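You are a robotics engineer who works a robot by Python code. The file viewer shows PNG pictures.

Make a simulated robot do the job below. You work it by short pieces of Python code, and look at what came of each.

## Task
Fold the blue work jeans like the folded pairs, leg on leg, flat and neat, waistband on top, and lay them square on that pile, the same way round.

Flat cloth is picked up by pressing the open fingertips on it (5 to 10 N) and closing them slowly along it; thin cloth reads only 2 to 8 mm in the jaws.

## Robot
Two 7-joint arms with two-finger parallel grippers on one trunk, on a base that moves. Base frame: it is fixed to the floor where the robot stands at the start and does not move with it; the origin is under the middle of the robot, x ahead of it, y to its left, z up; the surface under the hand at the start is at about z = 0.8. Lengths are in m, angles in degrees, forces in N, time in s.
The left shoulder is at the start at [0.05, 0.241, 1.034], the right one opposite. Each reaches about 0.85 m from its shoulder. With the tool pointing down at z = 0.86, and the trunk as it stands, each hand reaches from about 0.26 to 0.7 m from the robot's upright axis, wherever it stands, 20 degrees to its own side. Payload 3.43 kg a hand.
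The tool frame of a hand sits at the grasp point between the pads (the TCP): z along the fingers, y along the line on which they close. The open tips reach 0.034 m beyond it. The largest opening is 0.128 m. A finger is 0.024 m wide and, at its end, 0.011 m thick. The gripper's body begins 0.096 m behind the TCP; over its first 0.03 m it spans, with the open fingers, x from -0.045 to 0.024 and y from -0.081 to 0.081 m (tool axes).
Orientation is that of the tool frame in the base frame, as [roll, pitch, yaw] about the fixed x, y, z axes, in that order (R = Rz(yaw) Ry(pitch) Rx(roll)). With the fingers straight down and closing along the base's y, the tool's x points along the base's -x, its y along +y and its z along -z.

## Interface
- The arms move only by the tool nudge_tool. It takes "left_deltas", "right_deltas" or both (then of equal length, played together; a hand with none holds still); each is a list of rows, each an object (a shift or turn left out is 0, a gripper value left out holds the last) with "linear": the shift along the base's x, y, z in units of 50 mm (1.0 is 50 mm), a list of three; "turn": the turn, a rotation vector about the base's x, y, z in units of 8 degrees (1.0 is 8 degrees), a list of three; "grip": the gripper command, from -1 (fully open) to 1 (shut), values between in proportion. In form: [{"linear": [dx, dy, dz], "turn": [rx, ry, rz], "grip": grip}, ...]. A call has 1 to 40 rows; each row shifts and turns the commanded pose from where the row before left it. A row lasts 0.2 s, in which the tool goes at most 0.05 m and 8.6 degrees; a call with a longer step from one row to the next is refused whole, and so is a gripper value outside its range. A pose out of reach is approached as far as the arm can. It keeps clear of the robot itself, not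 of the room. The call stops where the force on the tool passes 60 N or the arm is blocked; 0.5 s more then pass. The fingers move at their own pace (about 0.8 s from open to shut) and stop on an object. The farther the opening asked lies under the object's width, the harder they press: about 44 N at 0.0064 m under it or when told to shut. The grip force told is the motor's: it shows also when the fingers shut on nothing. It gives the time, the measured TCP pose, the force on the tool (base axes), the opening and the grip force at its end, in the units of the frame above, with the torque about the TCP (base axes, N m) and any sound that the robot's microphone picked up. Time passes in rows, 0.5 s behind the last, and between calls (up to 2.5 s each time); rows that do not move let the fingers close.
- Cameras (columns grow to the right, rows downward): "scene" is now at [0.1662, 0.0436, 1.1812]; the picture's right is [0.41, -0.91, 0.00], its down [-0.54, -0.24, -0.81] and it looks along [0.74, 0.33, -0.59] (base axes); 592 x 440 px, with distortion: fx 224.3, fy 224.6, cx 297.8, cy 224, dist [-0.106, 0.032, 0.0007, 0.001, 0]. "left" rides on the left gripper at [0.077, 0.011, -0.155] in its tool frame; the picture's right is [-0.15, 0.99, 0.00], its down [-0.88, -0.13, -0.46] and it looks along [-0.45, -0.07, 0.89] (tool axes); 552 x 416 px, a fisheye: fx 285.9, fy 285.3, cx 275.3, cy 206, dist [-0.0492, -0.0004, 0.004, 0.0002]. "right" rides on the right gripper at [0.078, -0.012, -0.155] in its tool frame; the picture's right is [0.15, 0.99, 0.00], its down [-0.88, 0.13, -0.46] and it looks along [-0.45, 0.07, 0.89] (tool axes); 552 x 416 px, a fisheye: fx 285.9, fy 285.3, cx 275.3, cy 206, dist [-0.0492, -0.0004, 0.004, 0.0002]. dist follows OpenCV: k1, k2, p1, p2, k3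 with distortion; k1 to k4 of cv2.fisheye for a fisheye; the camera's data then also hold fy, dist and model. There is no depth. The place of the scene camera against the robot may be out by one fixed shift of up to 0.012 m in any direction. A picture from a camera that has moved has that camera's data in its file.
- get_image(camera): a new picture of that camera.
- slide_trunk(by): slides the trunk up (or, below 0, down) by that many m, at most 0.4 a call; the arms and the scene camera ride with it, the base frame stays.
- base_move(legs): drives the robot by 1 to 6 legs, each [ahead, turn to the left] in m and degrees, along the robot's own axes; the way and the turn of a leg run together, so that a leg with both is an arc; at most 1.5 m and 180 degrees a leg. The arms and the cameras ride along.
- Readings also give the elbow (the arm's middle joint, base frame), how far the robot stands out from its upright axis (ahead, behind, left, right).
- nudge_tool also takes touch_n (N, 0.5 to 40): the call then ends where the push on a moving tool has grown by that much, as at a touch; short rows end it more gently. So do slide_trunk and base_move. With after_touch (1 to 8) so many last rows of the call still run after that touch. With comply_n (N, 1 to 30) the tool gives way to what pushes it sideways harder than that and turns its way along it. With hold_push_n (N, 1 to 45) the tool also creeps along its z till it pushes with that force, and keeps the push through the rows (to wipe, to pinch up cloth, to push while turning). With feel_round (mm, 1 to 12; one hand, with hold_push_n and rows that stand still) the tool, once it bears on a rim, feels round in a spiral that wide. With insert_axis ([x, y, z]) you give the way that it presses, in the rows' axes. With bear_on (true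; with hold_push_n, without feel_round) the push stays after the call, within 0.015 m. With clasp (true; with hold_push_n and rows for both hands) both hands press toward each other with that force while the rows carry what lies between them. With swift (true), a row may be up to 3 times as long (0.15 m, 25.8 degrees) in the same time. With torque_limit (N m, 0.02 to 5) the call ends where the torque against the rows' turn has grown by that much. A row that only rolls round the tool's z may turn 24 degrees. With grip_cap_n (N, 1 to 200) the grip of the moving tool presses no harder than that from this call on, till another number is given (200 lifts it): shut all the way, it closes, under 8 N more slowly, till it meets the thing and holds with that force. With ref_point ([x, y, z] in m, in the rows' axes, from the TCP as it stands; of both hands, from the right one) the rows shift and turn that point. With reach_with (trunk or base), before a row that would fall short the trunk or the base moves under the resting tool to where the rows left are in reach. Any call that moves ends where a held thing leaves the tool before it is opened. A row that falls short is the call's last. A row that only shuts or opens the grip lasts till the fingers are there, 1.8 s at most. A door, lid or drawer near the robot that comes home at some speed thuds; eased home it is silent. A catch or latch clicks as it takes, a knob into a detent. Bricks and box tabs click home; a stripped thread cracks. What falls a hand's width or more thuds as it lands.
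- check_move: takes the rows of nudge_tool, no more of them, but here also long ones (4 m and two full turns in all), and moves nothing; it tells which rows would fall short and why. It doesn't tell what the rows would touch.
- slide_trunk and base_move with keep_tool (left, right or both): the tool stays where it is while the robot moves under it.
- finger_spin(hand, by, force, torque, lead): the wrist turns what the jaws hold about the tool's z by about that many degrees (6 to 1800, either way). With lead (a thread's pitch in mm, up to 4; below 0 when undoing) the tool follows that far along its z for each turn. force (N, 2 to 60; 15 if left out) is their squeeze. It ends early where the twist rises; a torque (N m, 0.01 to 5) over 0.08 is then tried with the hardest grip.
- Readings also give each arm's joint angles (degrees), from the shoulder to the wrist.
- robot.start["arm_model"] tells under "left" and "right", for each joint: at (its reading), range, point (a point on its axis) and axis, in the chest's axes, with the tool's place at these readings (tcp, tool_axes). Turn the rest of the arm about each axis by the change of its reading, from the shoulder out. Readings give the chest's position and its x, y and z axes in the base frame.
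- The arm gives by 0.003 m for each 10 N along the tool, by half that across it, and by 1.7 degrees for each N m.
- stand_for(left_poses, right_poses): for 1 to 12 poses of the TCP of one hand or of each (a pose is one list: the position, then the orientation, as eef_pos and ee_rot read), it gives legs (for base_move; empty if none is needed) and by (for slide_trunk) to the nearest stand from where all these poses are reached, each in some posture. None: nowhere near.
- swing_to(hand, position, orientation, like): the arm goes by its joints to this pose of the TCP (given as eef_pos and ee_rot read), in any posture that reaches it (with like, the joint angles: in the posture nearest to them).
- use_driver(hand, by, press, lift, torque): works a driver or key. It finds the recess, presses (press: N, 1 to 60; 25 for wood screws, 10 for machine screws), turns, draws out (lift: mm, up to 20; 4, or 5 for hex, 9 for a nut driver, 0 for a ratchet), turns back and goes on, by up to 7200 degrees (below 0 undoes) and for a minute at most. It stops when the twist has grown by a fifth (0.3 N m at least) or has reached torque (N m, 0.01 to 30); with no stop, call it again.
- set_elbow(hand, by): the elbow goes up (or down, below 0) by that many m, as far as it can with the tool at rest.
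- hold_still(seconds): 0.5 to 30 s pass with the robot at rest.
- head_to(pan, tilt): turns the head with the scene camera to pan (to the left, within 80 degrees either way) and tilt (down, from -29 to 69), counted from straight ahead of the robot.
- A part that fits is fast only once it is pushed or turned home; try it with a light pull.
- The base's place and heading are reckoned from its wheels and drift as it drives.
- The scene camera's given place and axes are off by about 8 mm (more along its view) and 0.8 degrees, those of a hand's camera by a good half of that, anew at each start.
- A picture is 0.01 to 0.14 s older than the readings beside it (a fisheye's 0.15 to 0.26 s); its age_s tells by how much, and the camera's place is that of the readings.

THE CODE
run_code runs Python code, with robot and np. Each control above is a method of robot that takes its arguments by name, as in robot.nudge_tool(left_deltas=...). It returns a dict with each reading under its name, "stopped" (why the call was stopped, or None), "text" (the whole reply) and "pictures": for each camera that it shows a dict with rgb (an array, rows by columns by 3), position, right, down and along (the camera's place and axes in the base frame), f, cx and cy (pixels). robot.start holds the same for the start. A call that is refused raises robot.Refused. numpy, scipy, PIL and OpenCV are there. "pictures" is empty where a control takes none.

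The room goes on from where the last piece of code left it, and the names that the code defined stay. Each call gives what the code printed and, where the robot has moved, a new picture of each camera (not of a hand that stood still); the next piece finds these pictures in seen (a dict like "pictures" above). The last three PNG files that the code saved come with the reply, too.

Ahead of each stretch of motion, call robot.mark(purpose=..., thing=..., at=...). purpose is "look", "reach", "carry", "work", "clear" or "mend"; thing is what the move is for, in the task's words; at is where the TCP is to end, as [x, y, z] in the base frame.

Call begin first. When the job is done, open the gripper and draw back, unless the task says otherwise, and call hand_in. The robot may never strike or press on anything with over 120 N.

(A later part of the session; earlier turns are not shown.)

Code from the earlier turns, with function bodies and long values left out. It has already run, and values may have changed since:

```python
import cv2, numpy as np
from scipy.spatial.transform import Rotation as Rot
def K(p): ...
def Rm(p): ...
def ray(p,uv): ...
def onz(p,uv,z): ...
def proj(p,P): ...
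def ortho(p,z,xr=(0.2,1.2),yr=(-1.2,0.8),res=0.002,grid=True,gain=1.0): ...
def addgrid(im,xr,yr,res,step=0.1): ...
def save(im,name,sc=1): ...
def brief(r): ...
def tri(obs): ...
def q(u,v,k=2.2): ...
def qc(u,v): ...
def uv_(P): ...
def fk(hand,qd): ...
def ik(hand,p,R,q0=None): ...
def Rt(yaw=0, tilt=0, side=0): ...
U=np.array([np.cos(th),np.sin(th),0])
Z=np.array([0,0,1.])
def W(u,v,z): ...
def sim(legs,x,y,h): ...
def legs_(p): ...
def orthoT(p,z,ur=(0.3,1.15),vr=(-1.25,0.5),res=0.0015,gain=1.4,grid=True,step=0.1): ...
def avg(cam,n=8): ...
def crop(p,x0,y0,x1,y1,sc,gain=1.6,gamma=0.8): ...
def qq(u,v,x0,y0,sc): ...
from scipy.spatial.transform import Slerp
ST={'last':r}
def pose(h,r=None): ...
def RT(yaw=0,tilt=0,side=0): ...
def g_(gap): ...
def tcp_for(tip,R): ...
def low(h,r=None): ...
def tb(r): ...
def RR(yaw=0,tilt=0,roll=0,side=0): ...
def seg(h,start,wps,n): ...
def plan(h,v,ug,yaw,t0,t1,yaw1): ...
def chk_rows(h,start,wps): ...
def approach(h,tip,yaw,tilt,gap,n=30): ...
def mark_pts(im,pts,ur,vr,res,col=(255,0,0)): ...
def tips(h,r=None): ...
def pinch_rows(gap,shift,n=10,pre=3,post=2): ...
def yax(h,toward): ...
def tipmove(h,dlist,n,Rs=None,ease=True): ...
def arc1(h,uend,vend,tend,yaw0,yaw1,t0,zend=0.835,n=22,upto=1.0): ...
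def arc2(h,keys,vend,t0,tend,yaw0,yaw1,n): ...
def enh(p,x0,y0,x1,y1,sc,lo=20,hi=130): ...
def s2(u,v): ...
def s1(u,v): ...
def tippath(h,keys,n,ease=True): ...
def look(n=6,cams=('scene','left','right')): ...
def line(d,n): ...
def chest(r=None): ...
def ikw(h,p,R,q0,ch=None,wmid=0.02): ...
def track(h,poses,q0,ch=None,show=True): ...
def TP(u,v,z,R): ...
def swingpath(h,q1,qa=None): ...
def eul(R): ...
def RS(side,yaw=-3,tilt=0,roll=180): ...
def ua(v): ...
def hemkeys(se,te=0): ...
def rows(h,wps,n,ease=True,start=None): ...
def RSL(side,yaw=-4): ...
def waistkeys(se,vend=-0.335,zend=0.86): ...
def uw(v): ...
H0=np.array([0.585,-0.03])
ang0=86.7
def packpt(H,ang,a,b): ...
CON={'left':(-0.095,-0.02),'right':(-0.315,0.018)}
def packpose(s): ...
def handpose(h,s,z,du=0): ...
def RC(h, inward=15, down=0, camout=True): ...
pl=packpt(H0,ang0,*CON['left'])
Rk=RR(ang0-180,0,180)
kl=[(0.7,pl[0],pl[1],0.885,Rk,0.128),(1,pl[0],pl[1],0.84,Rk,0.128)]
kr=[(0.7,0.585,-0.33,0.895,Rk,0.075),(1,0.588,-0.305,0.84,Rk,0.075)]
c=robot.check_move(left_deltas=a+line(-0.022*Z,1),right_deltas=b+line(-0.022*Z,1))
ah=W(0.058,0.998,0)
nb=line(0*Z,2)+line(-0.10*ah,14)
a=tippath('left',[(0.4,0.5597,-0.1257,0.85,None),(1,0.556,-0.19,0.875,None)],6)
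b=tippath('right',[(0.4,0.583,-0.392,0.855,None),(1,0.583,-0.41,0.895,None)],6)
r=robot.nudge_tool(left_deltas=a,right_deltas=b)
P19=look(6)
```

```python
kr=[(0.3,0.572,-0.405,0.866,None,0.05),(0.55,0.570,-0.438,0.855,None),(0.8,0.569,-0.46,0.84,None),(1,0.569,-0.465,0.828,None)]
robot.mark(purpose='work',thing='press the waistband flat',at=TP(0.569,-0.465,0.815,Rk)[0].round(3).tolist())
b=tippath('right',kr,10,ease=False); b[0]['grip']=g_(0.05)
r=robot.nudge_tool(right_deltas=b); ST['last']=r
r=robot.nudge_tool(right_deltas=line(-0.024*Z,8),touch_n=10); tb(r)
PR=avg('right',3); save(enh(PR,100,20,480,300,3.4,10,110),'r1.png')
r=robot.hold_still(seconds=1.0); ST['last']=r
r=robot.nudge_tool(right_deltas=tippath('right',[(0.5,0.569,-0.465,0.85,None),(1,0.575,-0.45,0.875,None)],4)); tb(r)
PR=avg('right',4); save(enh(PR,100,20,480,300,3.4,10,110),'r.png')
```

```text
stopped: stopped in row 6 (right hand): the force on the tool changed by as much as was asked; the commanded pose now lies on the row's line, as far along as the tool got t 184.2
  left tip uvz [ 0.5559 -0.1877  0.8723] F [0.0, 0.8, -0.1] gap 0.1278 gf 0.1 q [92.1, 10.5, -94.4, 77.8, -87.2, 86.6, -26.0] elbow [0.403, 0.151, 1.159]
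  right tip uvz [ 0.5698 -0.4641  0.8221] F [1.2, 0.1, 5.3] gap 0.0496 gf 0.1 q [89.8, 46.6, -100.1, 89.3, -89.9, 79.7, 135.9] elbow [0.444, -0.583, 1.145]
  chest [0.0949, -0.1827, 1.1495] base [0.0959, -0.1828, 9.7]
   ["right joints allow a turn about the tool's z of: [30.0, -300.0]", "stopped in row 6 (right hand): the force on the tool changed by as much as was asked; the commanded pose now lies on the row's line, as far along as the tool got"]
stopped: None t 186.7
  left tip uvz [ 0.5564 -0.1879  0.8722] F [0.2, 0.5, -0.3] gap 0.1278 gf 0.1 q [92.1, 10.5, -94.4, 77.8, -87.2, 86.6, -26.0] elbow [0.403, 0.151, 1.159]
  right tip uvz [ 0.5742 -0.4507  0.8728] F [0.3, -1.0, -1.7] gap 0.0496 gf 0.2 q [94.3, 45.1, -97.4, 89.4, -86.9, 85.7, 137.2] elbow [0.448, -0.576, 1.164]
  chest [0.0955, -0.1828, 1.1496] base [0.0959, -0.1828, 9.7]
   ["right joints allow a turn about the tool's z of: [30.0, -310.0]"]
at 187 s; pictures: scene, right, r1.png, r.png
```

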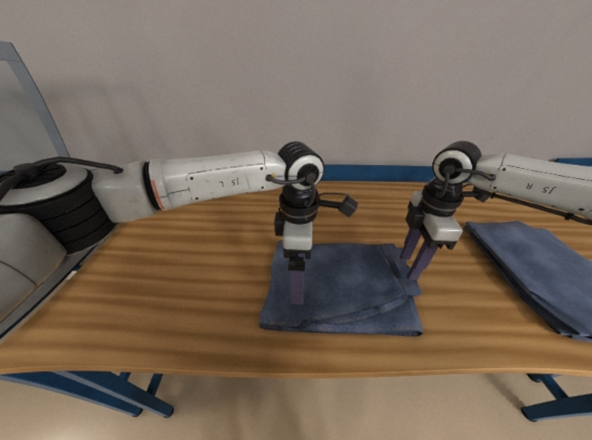

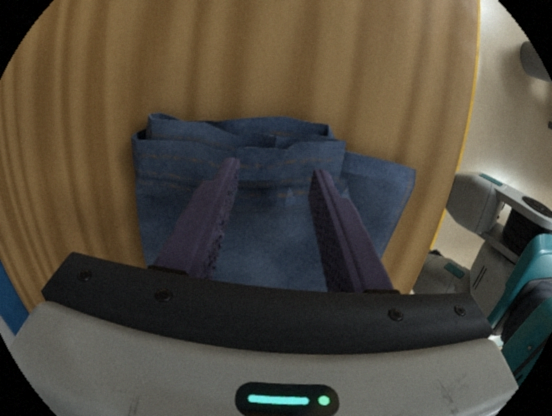

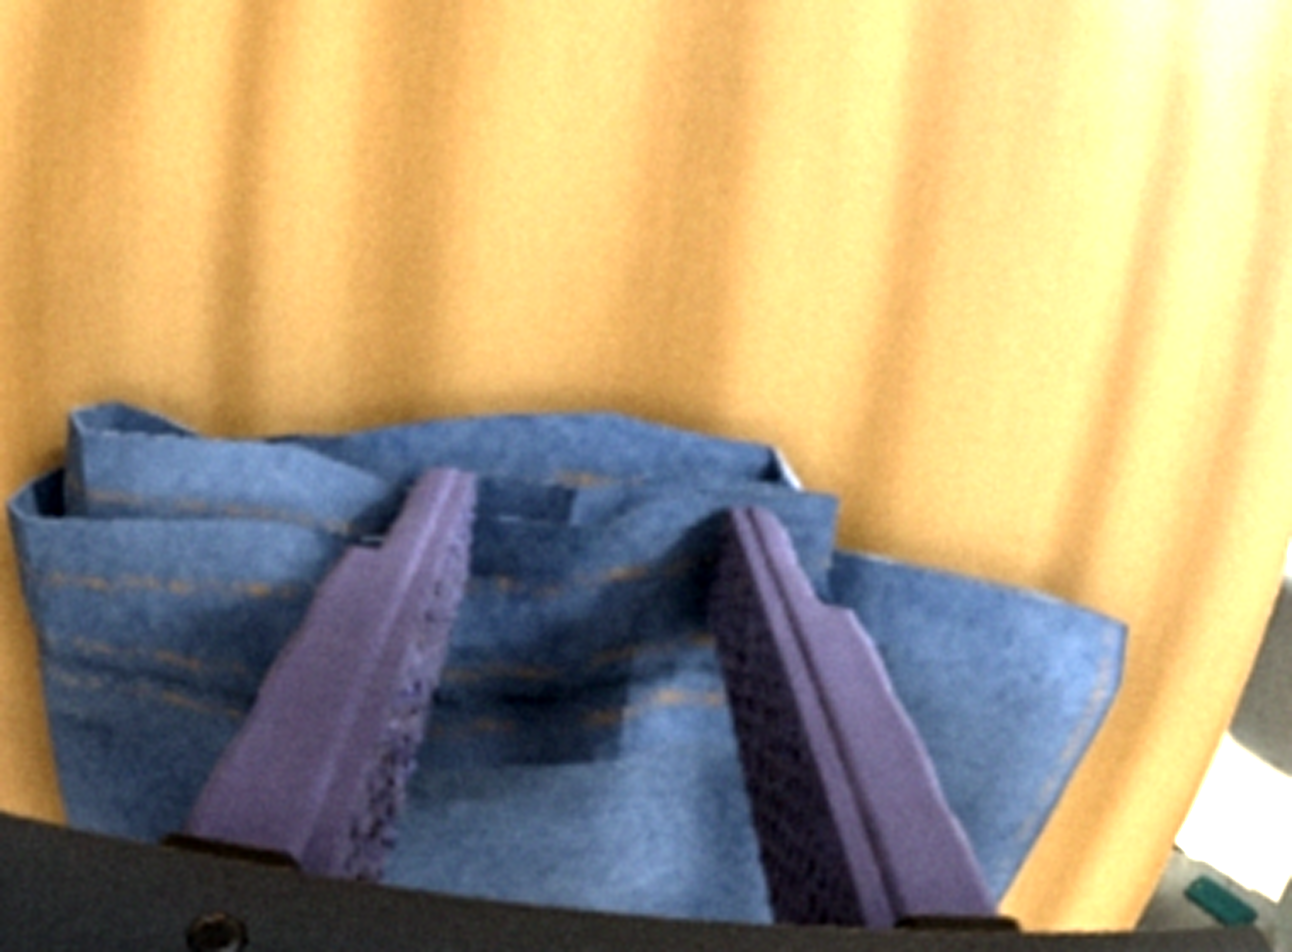

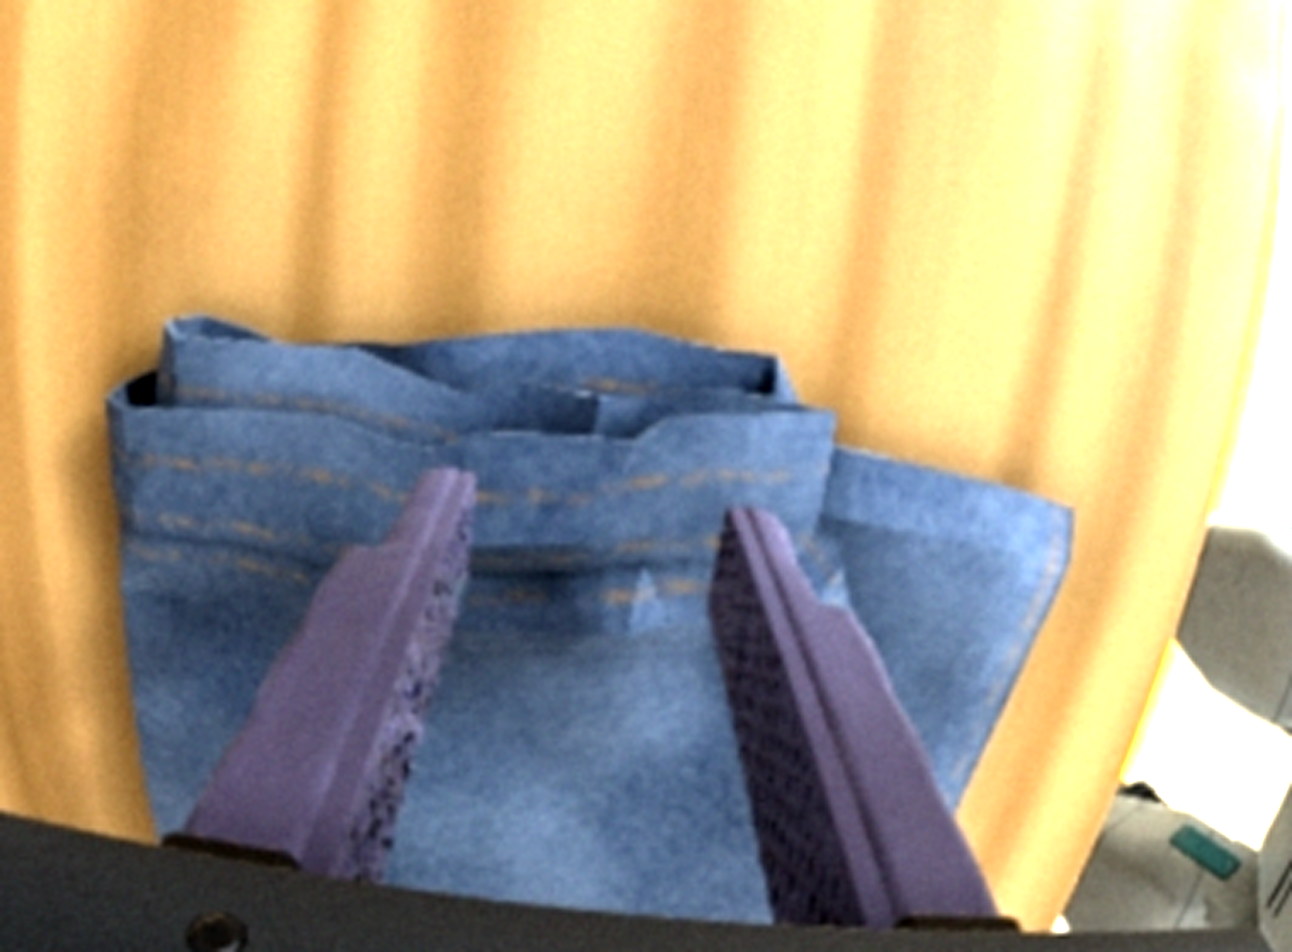

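```python
P20=look(6)
save(np.hstack([orthoT(P20['scene'],0.82,vr=(-0.55,-0.05),ur=(0.34,0.78),res=0.0008,gain=1.9,step=0.05),orthoT(P20['left'],0.82,vr=(-0.35,-0.05),ur=(0.34,0.78),res=0.0008,gain=2.4,step=0.05),orthoT(P20['right'],0.825,vr=(-0.55,-0.3),ur=(0.34,0.78),res=0.0008,gain=2.2,step=0.05)]),'o2.png')
save(np.hstack([orthoT(P20['scene'],0.8,vr=(-0.55,-0.05),ur=(0.3,0.42),res=0.0008,gain=1.3,step=0.05),orthoT(P20['left'],0.8,vr=(-0.35,-0.05),ur=(0.3,0.42),res=0.0008,gain=1.3,step=0.05),orthoT(P20['right'],0.8,vr=(-0.55,-0.3),ur=(0.3,0.42),res=0.0008,gain=1.3,step=0.05)]),'o1.png')
```

```text
at 187 s; pictures: o2.png, o1.png
```

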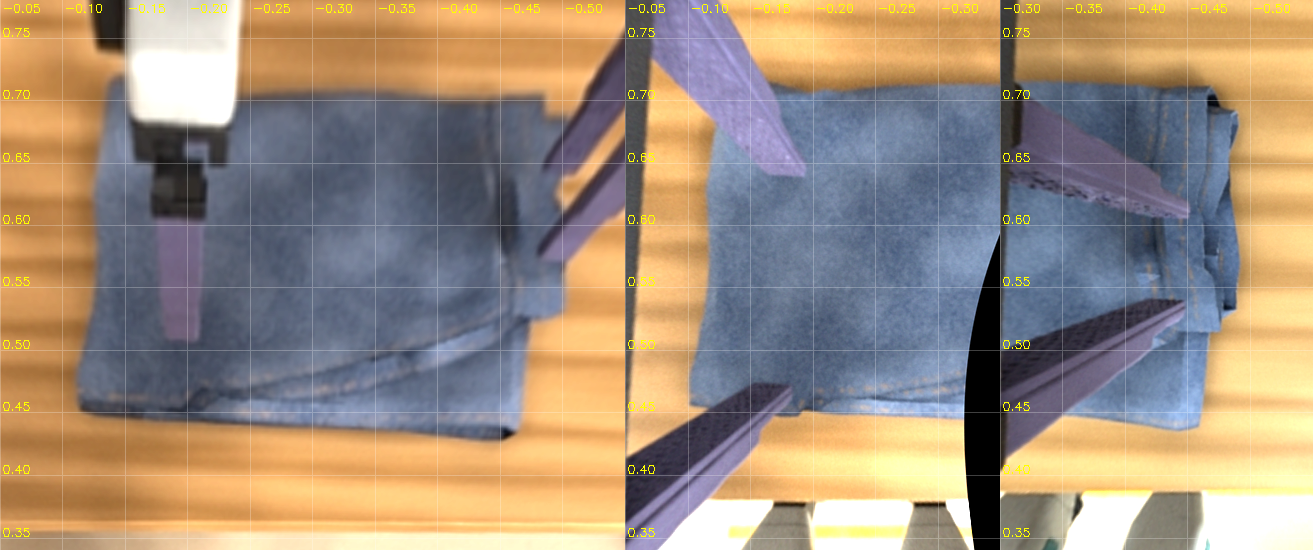

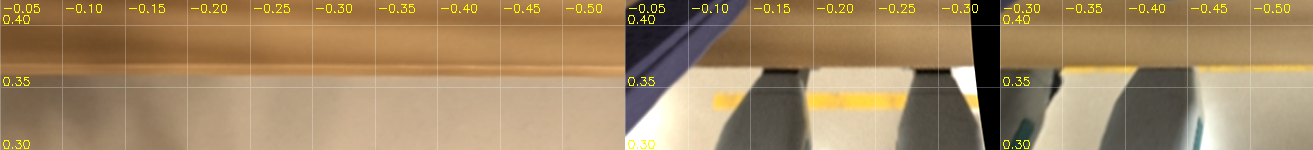

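```python
H0=np.array([0.585,-0.114]); ang0=86.5
CON={'left':(-0.095,-0.02),'right':(-0.325,0.022)}
C0=packpt(H0,ang0,-0.185,0); Cf=np.array([0.291+0.185,-0.24])
for h in CON: print(h,packpt(H0,ang0,*CON[h]))
D={}
for h in ('left','right'):
    D[h]=chk_rows(h,pose(h),[(0,)+handpose(h,0,0.85)]+[(0,)+handpose(h,s,0.82) for s in np.linspace(0,1,16)])
c=robot.check_move(left_deltas=D['left'],right_deltas=D['right']); print(c['text'])
def turnrows(h,s0,s1,n,ease=True):
    t=np.linspace(0,1,n+1)
    if ease: t=t-0.5*np.sin(2*np.pi*t)/(2*np.pi)
    ps=[handpose(h,s0+(s1-s0)*x,0.82) for x in t]
    return chk_rows(h,ps[0],[(0,)+p for p in ps[1:]])
if 'every row' in c['text']:
    a=rows('left',[(1,)+handpose('left',0,0.838)],4); b=rows('right',[(1,)+handpose('right',0,0.841)+(0.08,)],4); b[0]['grip']=g_(0.08)
    robot.mark(purpose='reach',thing='folded blue work jeans',at=handpose('right',0,0.82)[0].round(3).tolist())
    r=robot.nudge_tool(left_deltas=a,right_deltas=b); ST['last']=r
    r=robot.nudge_tool(left_deltas=line(-0.027*Z,9),right_deltas=line(-0.027*Z,9),touch_n=7); tb(r)
    robot.mark(purpose='work',thing='turn the folded jeans the same way round as the pile',at=handpose('right',0.35,0.82)[0].round(3).tolist())
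    r=robot.nudge_tool(left_deltas=line(0*Z,3)+turnrows('left',0,0.35,12),right_deltas=line(0*Z,3)+turnrows('right',0,0.35,12),hold_push_n=10); tb(r)
    P21=look(4,cams=('scene',)); save(enh(P21['scene'],220,215,460,365,5.5),'c.png')
```

```text
left [ 0.55923769 -0.20760184]
right [ 0.58711819 -0.43973688]
every row is in reach
stopped: stopped in row 9 (right hand): the force on the tool changed by as much as was asked; the commanded pose now lies on the row's line, as far along as the tool got t 190.3
  left tip uvz [ 0.5587 -0.2074  0.8197] F [-0.5, -1.0, 5.2] gap 0.1278 gf 0.0 q [87.1, 6.2, -97.1, 72.6, -90.6, 82.1, -26.5] elbow [0.408, 0.128, 1.131]
  right tip uvz [ 0.588 -0.439  0.825] F [-0.4, 0.7, 4.4] gap 0.0796 gf 0.1 q [89.0, 41.1, -98.5, 84.3, -89.7, 80.8, 136.4] elbow [0.459, -0.558, 1.142]
  chest [0.0949, -0.1828, 1.1495] base [0.0959, -0.1828, 9.7]
   ["left joints allow a turn about the tool's z of: [140.0, -200.0]", "right joints allow a turn about the tool's z of: [30.0, -300.0]", "stopped in row 9 (right hand): the force on the tool changed by as much as was asked; the commanded pose now lies on the row's line, as far along as the tool got"]
stopped: None t 193.7
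  left tip uvz [ 0.5065 -0.2361  0.8157] F [1.1, 1.8, 9.5] gap 0.1278 gf 0.1 q [86.4, 4.7, -97.3, 82.0, -92.7, 81.9, 22.3] elbow [0.409, 0.12, 1.128]
  right tip uvz [ 0.6706 -0.4002  0.8199] F [-2.6, -1.8, 9.0] gap 0.08 gf 1.1 q [86.5, 21.3, -96.3, 51.7, -87.5, 82.6, 85.3] elbow [0.492, -0.456, 1.13]
  chest [0.0941, -0.1825, 1.1496] base [0.0959, -0.1828, 9.7]
   ["left joints allow a turn about the tool's z of: [190.0, -150.0]", "right joints allow a turn about the tool's z of: [80.0, -250.0]"]
at 196 s; pictures: scene, right, left, c.png
```

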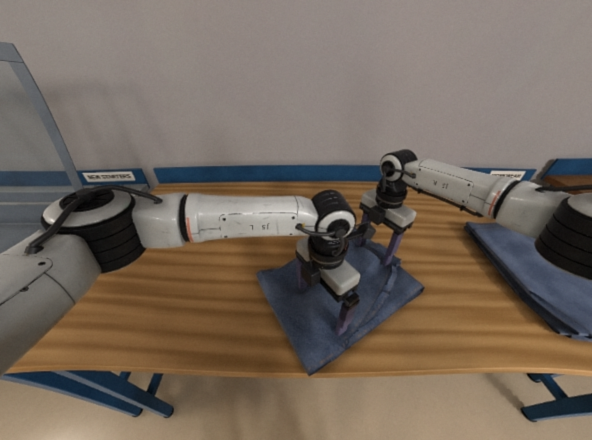

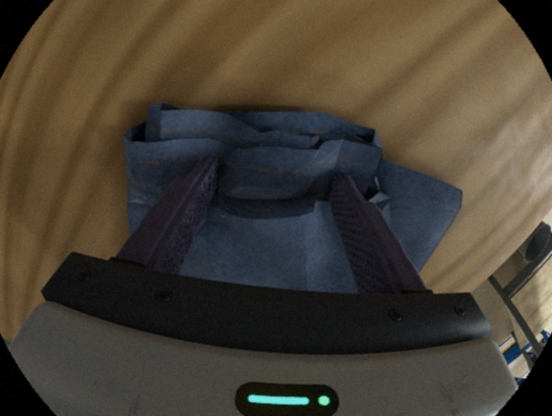

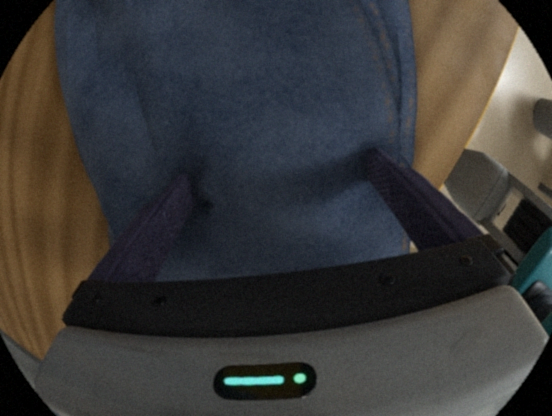

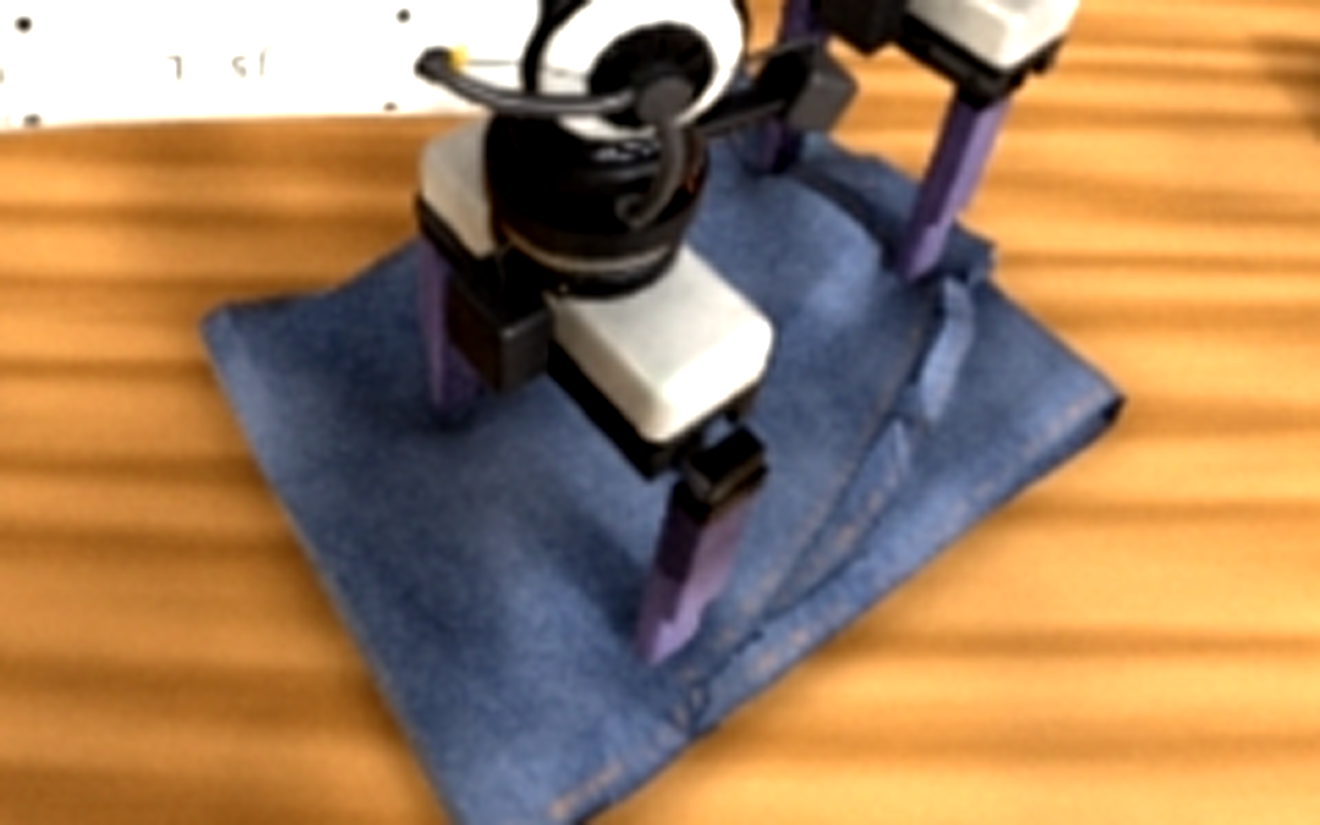

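```python
robot.mark(purpose='work',thing='turn the folded jeans the same way round as the pile',at=handpose('right',1,0.82)[0].round(3).tolist())
r=robot.nudge_tool(left_deltas=turnrows('left',0.35,1,22),right_deltas=turnrows('right',0.35,1,22),hold_push_n=10); tb(r)
P21=look(4,cams=('scene',)); save(enh(P21['scene'],220,250,460,440,5),'c.png')
```

```text
stopped: None t 201.2
  left tip uvz [ 0.3886 -0.2615  0.8158] F [3.8, -0.6, 11.8] gap 0.128 gf 0.0 q [85.0, 2.4, -97.2, 102.6, -97.4, 83.6, 101.0] elbow [0.411, 0.108, 1.12]
  right tip uvz [ 0.6183 -0.2193  0.8189] F [4.5, -2.9, 10.1] gap 0.08 gf 1.2 q [86.5, 4.3, -96.6, 57.5, -90.1, 82.6, 53.2] elbow [0.491, -0.364, 1.128]
  chest [0.0948, -0.1831, 1.1496] base [0.0959, -0.1828, 9.7]
   ["left joints allow a turn about the tool's z of: [270.0, -70.0]", "right joints allow a turn about the tool's z of: [120.0, -220.0]"]
at 204 s; pictures: scene, right, left, c.png
```

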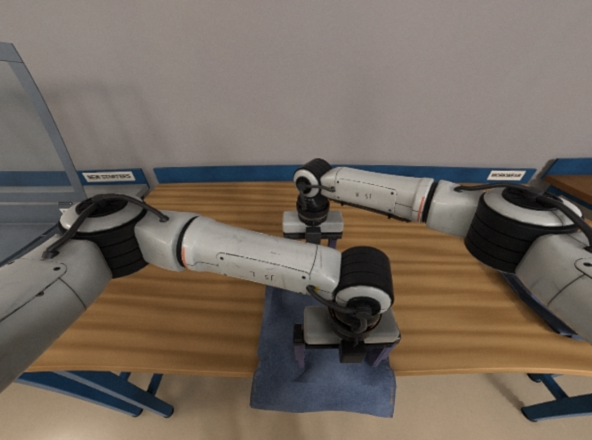

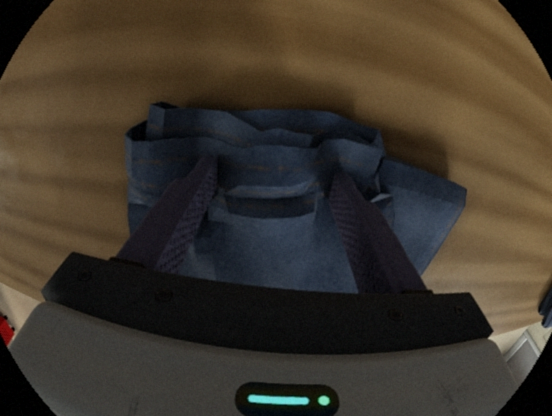

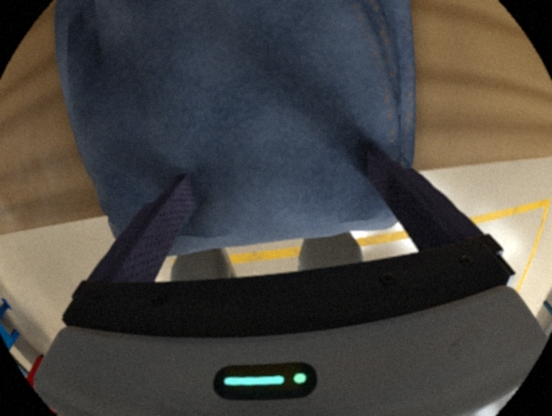

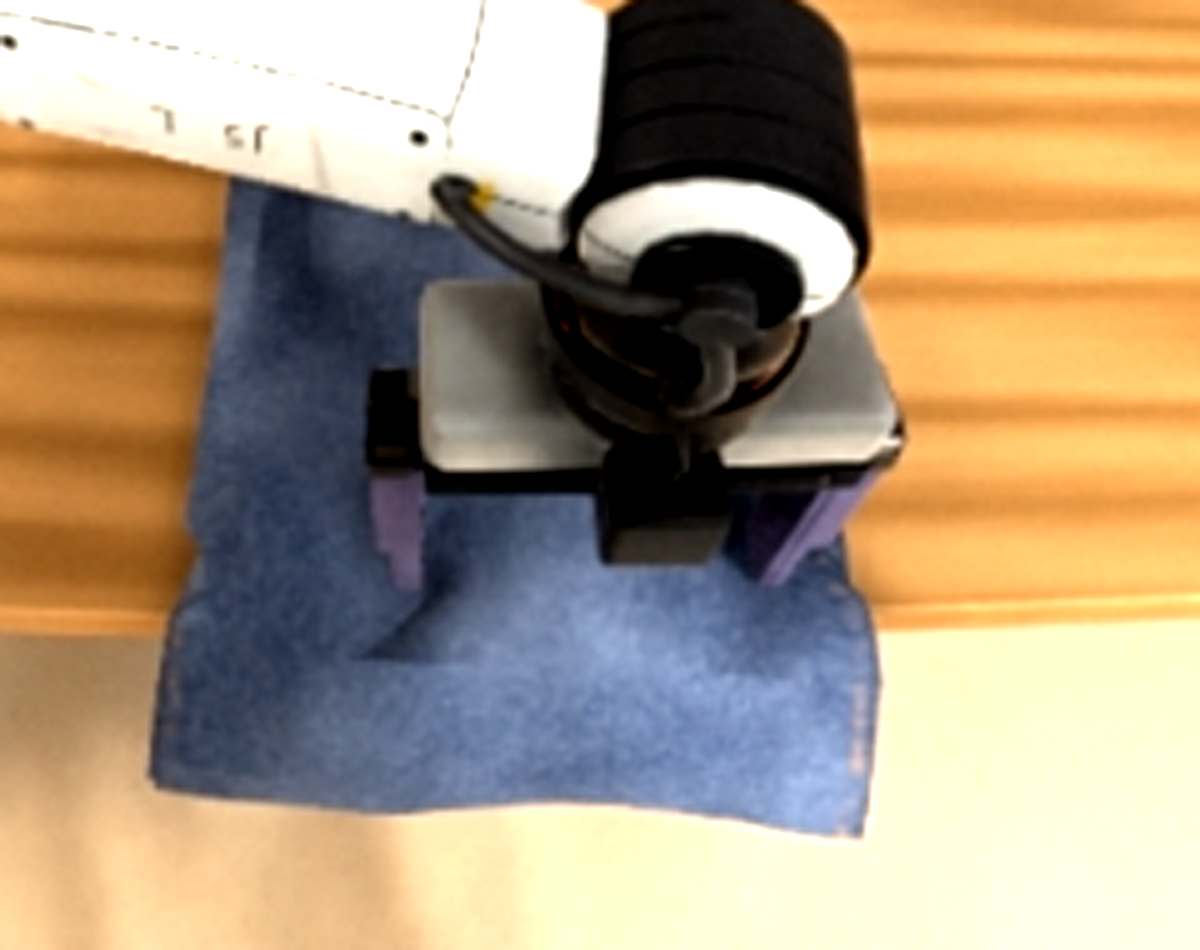

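```python
a=tippath('left',[(0.35,0.39,-0.2615,0.86,None),(1,0.45,-0.13,0.93,RR(-10,10,180),0.09)],8)
b=tippath('right',[(0.35,0.618,-0.219,0.865,None),(1,0.56,-0.38,0.93,RR(10,10,180),0.09)],8)
c=robot.check_move(left_deltas=a,right_deltas=b); print(c['text'],len(a),len(b))
robot.mark(purpose='clear',thing='folded blue work jeans',at=TP(0.56,-0.38,0.93,RR(10,10,180))[0].round(3).tolist())
r=robot.nudge_tool(left_deltas=a,right_deltas=b); tb(r)
P22=look(4)
robot.mark(purpose='reach',thing='hip fold of the folded jeans',at=(pose('right')[0]-0.21*U).round(3).tolist())
r=robot.base_move(legs=[[-0.21,0]]); tb(r)
P23=look(4)
save(np.hstack([orthoT(P22[c],0.82,vr=(-0.45,-0.05),ur=(0.24,0.74),res=0.0009,gain=2.0,step=0.05) for c in ('scene','left','right')]),'o2.png')
```

```text
Traceback (most recent call last):
  File "code62", line 4, in <module>
    c=robot.check_move(left_deltas=a,right_deltas=b); print(c['text'],len(a),len(b))
Refused: give rows for one hand, or as many for the one as for the other
at 204 s; pictures: none, as the robot has not moved
```

```python
def both(kl,kr,n,ease=True):
    n=max(len(tippath('left',kl,n,ease)),len(tippath('right',kr,n,ease)))
    while True:
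        a=tippath('left',kl,n,ease); b=tippath('right',kr,n,ease)
        if len(a)==len(b): return a,b
        n+=1
a,b=both([(0.3,0.39,-0.2615,0.86,None),(1,0.45,-0.13,0.93,RR(-10,10,180),0.09)],[(0.3,0.618,-0.219,0.865,None),(1,0.56,-0.38,0.93,RR(10,10,180),0.09)],8)
c=robot.check_move(left_deltas=a,right_deltas=b); print(c['text'],len(a),len(b))
if 'every row' in c['text']:
    robot.mark(purpose='clear',thing='folded blue work jeans',at=TP(0.56,-0.38,0.93,RR(10,10,180))[0].round(3).tolist())
    r=robot.nudge_tool(left_deltas=a,right_deltas=b); tb(r)
    P22=look(4)
    robot.mark(purpose='reach',thing='hip fold of the folded jeans',at=(pose('right')[0]-0.21*U).round(3).tolist())
    r=robot.base_move(legs=[[-0.21,0]]); tb(r)
    P23=look(4)
    save(np.hstack([orthoT(P22[c],0.82,vr=(-0.45,-0.05),ur=(0.24,0.74),res=0.0009,gain=2.0,step=0.05) for c in ('scene','left','right')]),'o2.png')
```

```text
every row is in reach 9 9
stopped: None t 210.0
  left tip uvz [ 0.4472 -0.1282  0.9267] F [0.9, -1.2, 0.6] gap 0.1038 gf 0.0 q [96.1, 29.4, -87.5, 120.7, -92.0, 90.9, 81.6] elbow [0.357, 0.242, 1.18]
  right tip uvz [ 0.5576 -0.3779  0.9247] F [0.9, 0.1, 0.2] gap 0.0896 gf 0.0 q [97.1, 43.9, -91.6, 104.1, -91.0, 85.3, 50.3] elbow [0.45, -0.571, 1.178]
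  chest [0.0955, -0.1828, 1.1496] base [0.0959, -0.1828, 9.7]
   ["left joints allow a turn about the tool's z of: [250.0, -90.0]", "right joints allow a turn about the tool's z of: [120.0, -220.0]"]
stopped: None t 212.2
  left tip uvz [ 0.2416 -0.127   0.9268] F [0.3, -2.4, 1.5] gap 0.0888 gf 0.0 q [96.1, 29.4, -87.5, 120.7, -92.1, 90.8, 81.7] elbow [0.155, 0.209, 1.18]
  right tip uvz [ 0.3517 -0.3772  0.9249] F [0.6, -0.2, 0.4] gap 0.0896 gf 0.0 q [97.1, 43.9, -91.6, 104.0, -91.0, 85.3, 50.2] elbow [0.246, -0.605, 1.179]
  chest [-0.108, -0.2155, 1.1496] base [-0.1074, -0.2138, 9.2]
at 212 s; pictures: scene, right, left, o2.png
```

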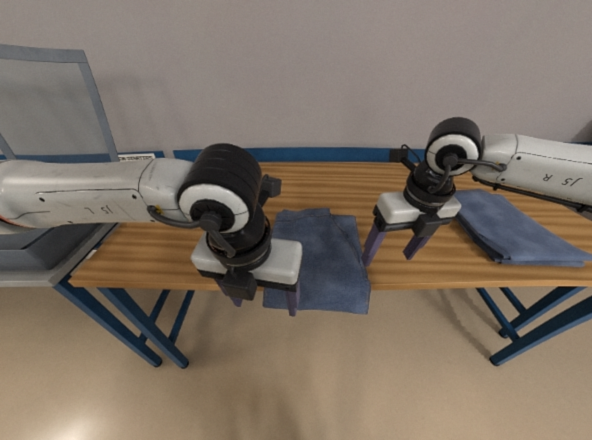

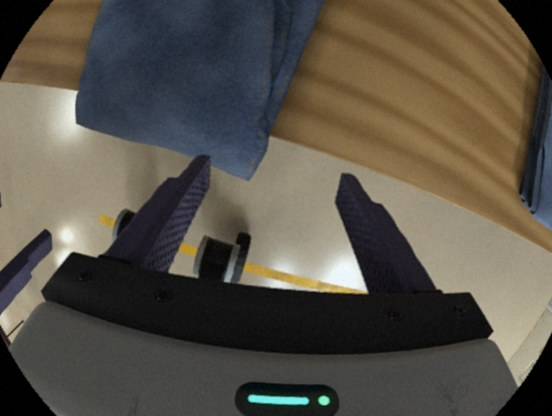

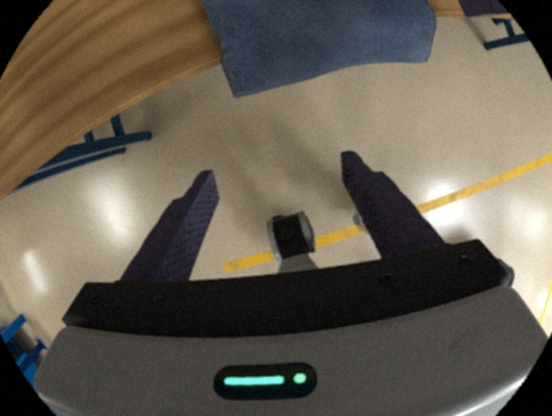

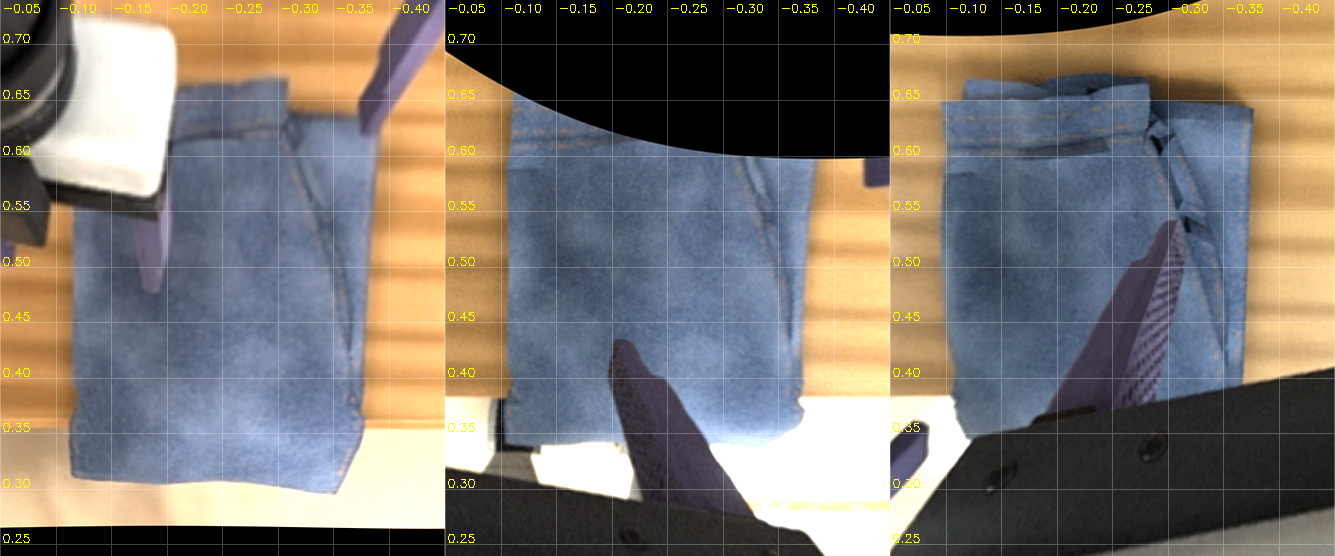

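```python
for nm,s_,r_,l_ in (('left corner',(263,305),(77,123),(235,96)),('right corner',(367,314),(249,180),(428,62))):
    X,e=tri([(P23['right'],r_),(P23['left'],l_)]); X2,e2=tri([(P23['scene'],s_),(P23['right'],r_),(P23['left'],l_)]); print(nm,uv_(X),e,uv_(X2),e2)
print('edge',uv_(onz(P23['right'],[(40,87),(330,149),(450,190)],0.8)).tolist(),uv_(onz(P23['left'],[(150,90),(210,68),(450,17)],0.8)).tolist(),uv_(onz(P23['scene'],[(200,286),(400,286),(500,283)],0.8)).tolist())
def roll(R,a): return R@Rot.from_euler('z',a,degrees=True).as_matrix()
def pick_keys(inward,vl,vr,zc=0.79,up=0.26):
    out=[]
    for h,v,sg in (('left',vl,1),('right',vr,-1)):
        R1=RC(h,inward,0); R0=pose(h)[1]; Rm_=Slerp([0,1],Rot.from_matrix([R0,R1]))(0.55).as_matrix()
        off=np.tan(np.radians(inward))*(0.355-up)*sg
        out.append([(0.55,0.265 if h=='left' else 0.28,v+0.07*sg,0.885,Rm_),(1,up,v+off,zc,R1,0.1)])
    return out
for inward in (15,22,30):
    kl,kr=pick_keys(inward,-0.205,-0.345)
    a,b=both(kl,kr,20)
    fa=line(W(0.095,-0.095*np.tan(np.radians(inward)),0),3); fb=line(W(0.095,0.095*np.tan(np.radians(inward)),0),3)
    print(inward,len(a),robot.check_move(left_deltas=a+fa,right_deltas=b+fb)['text'])
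```

```text
left corner [[ 0.328 -0.102  0.803]] [0.0011, 0.0011] [[ 0.324 -0.103  0.792]] [0.0111, 0.0081, 0.0039]
right corner [[ 0.313 -0.357  0.781]] [0.0018, 0.0018] [[ 0.309 -0.364  0.767]] [0.008, 0.0079, 0.0046]
edge [[0.369, 0.005, 0.8], [0.383, -0.434, 0.8], [0.395, -0.619, 0.8]] [[0.378, -0.005, 0.8], [0.371, -0.086, 0.8], [0.371, -0.414, 0.8]] [[0.362, 0.059, 0.8], [0.36, -0.463, 0.8], [0.36, -0.75, 0.8]]
15 21 left hand would fall short: row 10, 11, 12, 13, 14, 16, 17, 18, 19, 20, 21 (row 10: joint 4 at its end (1 is at the shoulder); short by 0.01 m and 9.0 degrees; another posture of the arm reaches the last pose; with reach_with the robot looks for a place from which the rows are in reach)
22 21 left hand would fall short: row 10, 11, 12, 18, 19, 20, 22, 23, 24 (row 10: joint 4 at its end (1 is at the shoulder); short by 0.005 m and 4.0 degrees; another posture of the arm reaches the last pose; with reach_with the robot looks for a place from which the rows are in reach)
30 20 every row is in reach
at 212 s; pictures: scene
```

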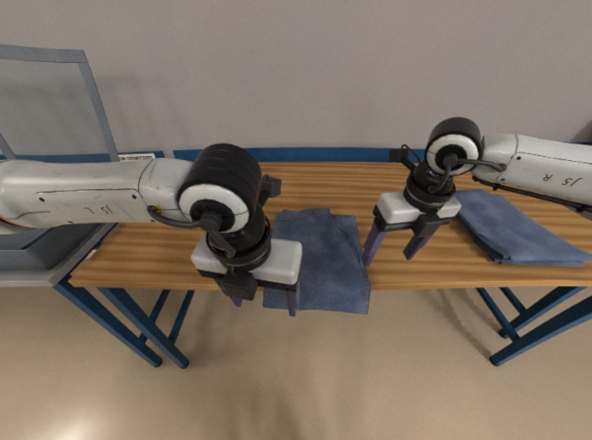

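```python
INW=30; tg=np.tan(np.radians(INW))
kl,kr=pick_keys(INW,-0.205,-0.33,zc=0.79,up=0.275)
a,b=both(kl,kr,20)
fa=line(W(0.09,-0.09*tg,0),3); fb=line(W(0.09,0.09*tg,0),3)
c=robot.check_move(left_deltas=a+fa,right_deltas=b+fb); print(c['text'])
if 'every row' in c['text']:
    robot.mark(purpose='reach',thing='hip fold of the folded jeans',at=TP(*kr[-1][1:5])[0].round(3).tolist())
    r=robot.nudge_tool(left_deltas=a,right_deltas=b); tb(r)
    P24=look(4)
```

```text
every row is in reach
stopped: None t 219.5
  left tip uvz [ 0.2751 -0.159   0.7901] F [-0.6, -1.7, 2.3] gap 0.0998 gf 0.2 q [-23.4, 20.7, -31.6, 108.5, -147.3, -13.6, 61.7] elbow [-0.214, 0.112, 0.873]
  right tip uvz [ 0.2746 -0.3764  0.79  ] F [0.2, -0.4, -0.8] gap 0.0996 gf 0.1 q [-32.9, 8.5, 7.4, 108.0, -59.4, 37.1, -23.5] elbow [-0.16, -0.517, 0.881]
  chest [-0.1083, -0.2155, 1.1493] base [-0.1079, -0.2139, 9.2]
   ["left joints allow a turn about the tool's z of: [240.0, -140.0]", "right joints allow a turn about the tool's z of: [290.0, -80.0]"]
at 220 s; pictures: scene, right, left
```

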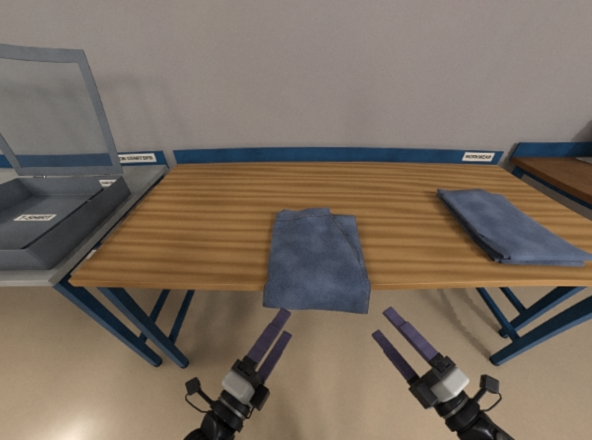

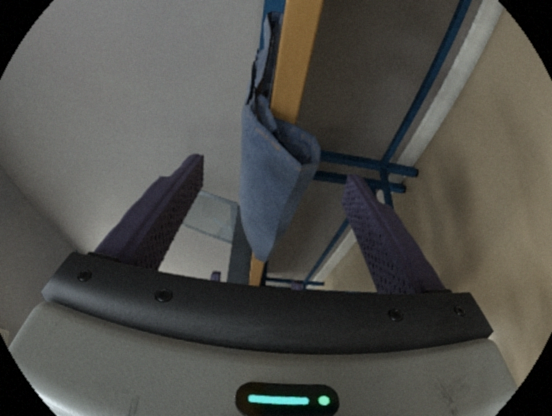

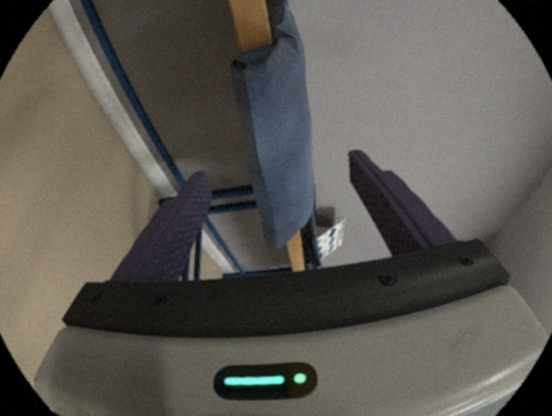

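```python
P24=look(8)
def upright(p,k,x0,y0,x1,y1,sc): return np.ascontiguousarray(np.rot90(enh(p,x0,y0,x1,y1,sc,15,150),k))
save(np.hstack([enh(P24['left'],190,0,370,290,3.6,15,150),enh(P24['right'],190,0,370,290,3.6,15,150)]),'l.png')
a_=orthoT(P24['scene'],0.822,vr=(-0.45,-0.03),ur=(0.26,0.86),res=0.0008,gain=1.9,step=0.05); b_=orthoT(P24['scene'],0.836,vr=(-1.13,-0.68),ur=(0.26,0.86),res=0.0008,gain=1.9,step=0.05)
save(np.hstack([a_,b_]),'o2.png')
for nm,s_,r_,l_ in (('left corner',(263,305),(263,260),(236,65)),('right corner',(367,314),(318,152),(275,246))):
    X,e=tri([(P24['right'],r_),(P24['left'],l_),(P24['scene'],s_)]); print(nm,uv_(X),e)
```

```text
left corner [[ 0.329 -0.099  0.776]] [0.0038, 0.0095, 0.0102]
right corner [[ 0.316 -0.37   0.76 ]] [0.0027, 0.0107, 0.0098]
at 220 s; pictures: l.png, o2.png
```

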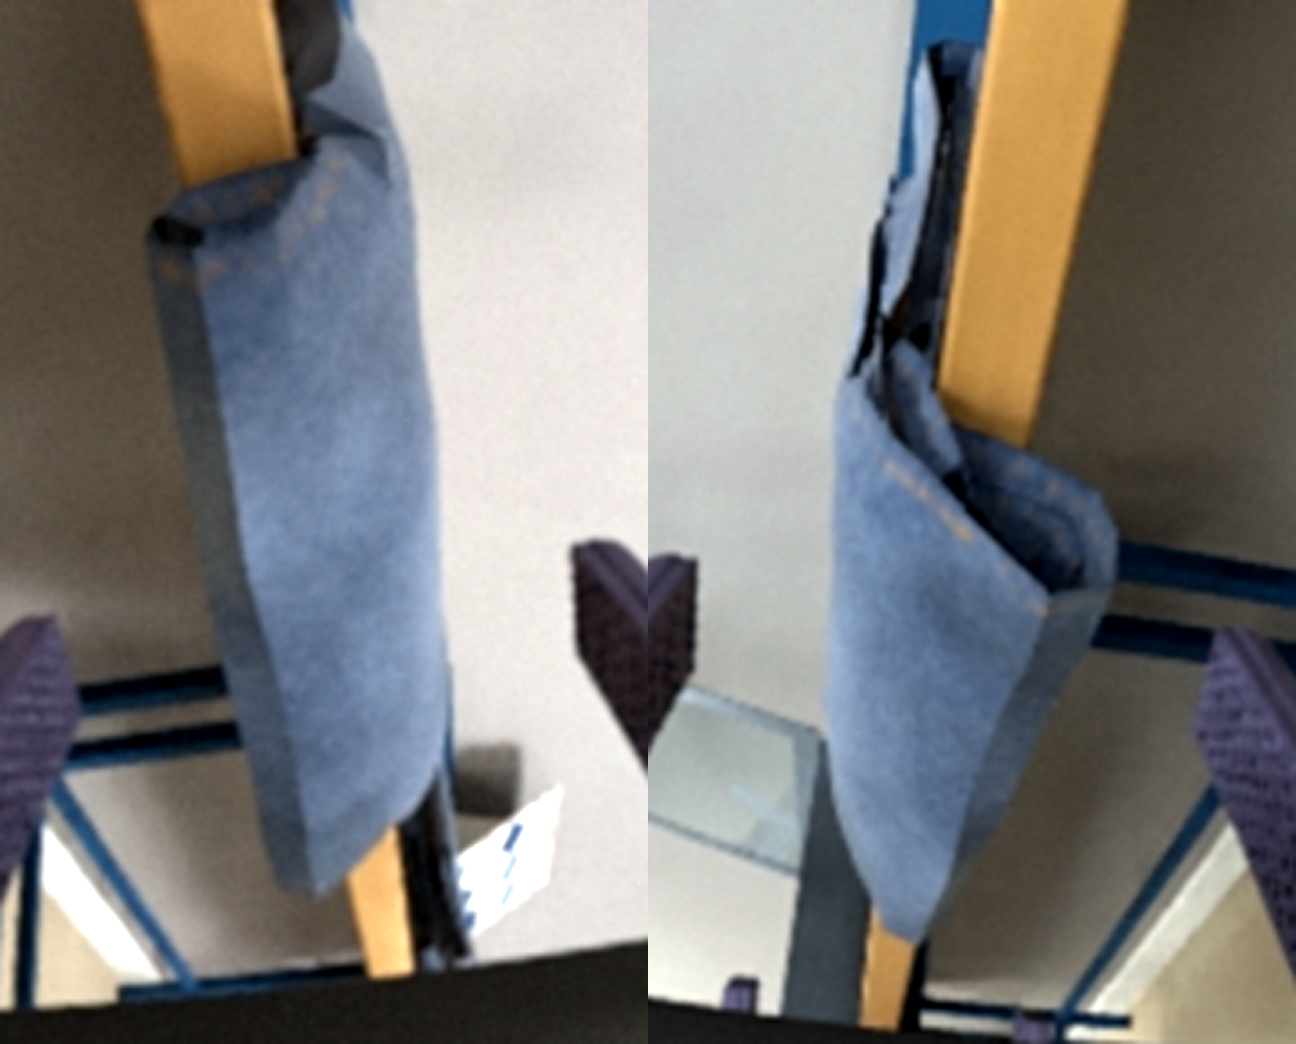

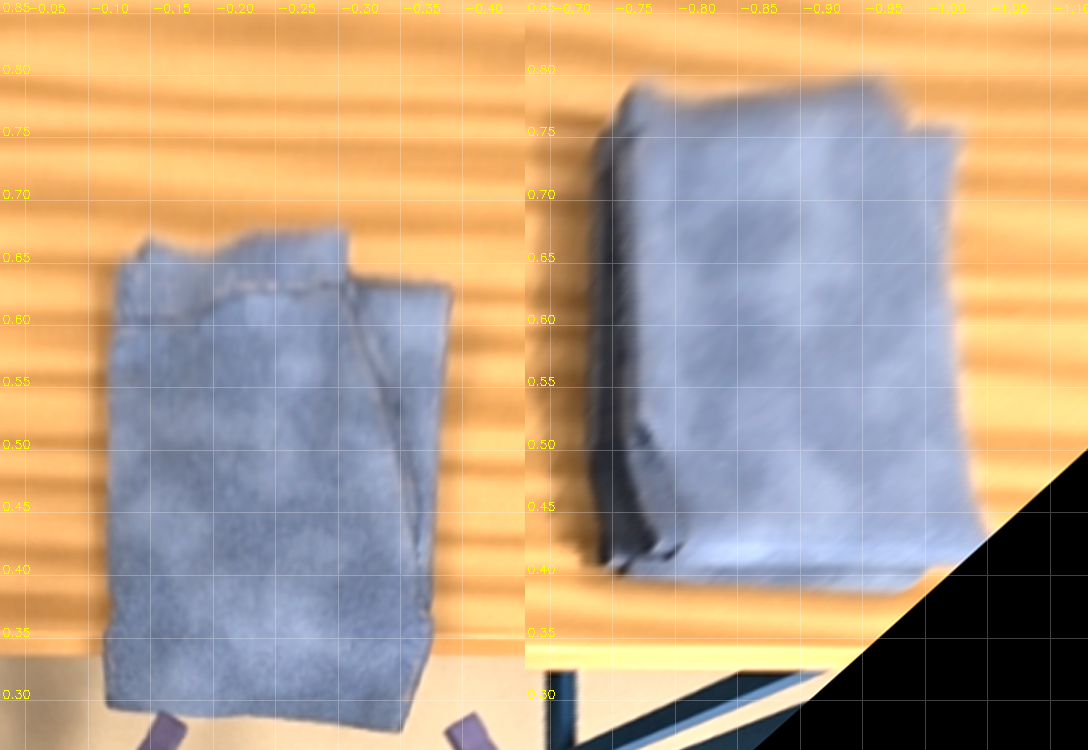

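```python
def adv(h,du,dz=0,n=5):
    sg=1 if h=='left' else -1
    return line(W(du,-sg*du*tg,dz),n)
def closing(g0,dz,n=7,post=2):
    return [{'linear':(dz/n*Z/0.05).tolist(),'grip':g_(g0*(1-(i+1)/n))} for i in range(n)]+[{'grip':1.0}]*post
robot.mark(purpose='reach',thing='hip fold of the folded jeans',at=(pose('right')[0]+W(0.077,0.077*tg,0.02)).round(3).tolist())
r=robot.nudge_tool(left_deltas=adv('left',0.077,-0.003,6)+closing(0.1,0.022),right_deltas=adv('right',0.077,-0.003,6)+closing(0.1,0.022),grip_cap_n=25); tb(r)
if r['stopped'] is None and min(r['left_finger_gap'],r['right_finger_gap'])>0.003 and max(r['left_finger_gap'],r['right_finger_gap'])<0.025:
    robot.mark(purpose='work',thing='draw the folded jeans out for a deeper grip',at=(pose('right')[0]-0.036*U).round(3).tolist())
    r=robot.nudge_tool(left_deltas=line(-0.036*U,5),right_deltas=line(-0.036*U,5)); tb(r)
P25=look(4)
save(np.hstack([enh(P25['left'],170,0,390,290,3,15,150),enh(P25['right'],170,0,390,290,3,15,150)]),'l.png')
save(enh(P25['scene'],230,190,410,350,6),'c.png')
```

```text
stopped: None t 223.0
  left tip uvz [ 0.352  -0.2036  0.8082] F [-2.0, -1.0, -0.2] gap 0.0502 gf 0.7 q [-11.2, 10.0, -30.8, 101.8, -138.1, -3.6, 50.9] elbow [-0.148, 0.067, 0.845]
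  right tip uvz [ 0.3516 -0.3317  0.8083] F [0.5, 0.1, -0.6] gap 0.05 gf 0.4 q [-19.5, 12.4, -4.4, 105.4, -68.2, 23.3, -12.8] elbow [-0.091, -0.523, 0.857]
  chest [-0.1083, -0.2155, 1.1492] base [-0.1079, -0.2139, 9.2]
   ["left joints allow a turn about the tool's z of: [240.0, -150.0]", "right joints allow a turn about the tool's z of: [300.0, -160.0]"]
at 225 s; pictures: scene, right, left, l.png, c.png
```

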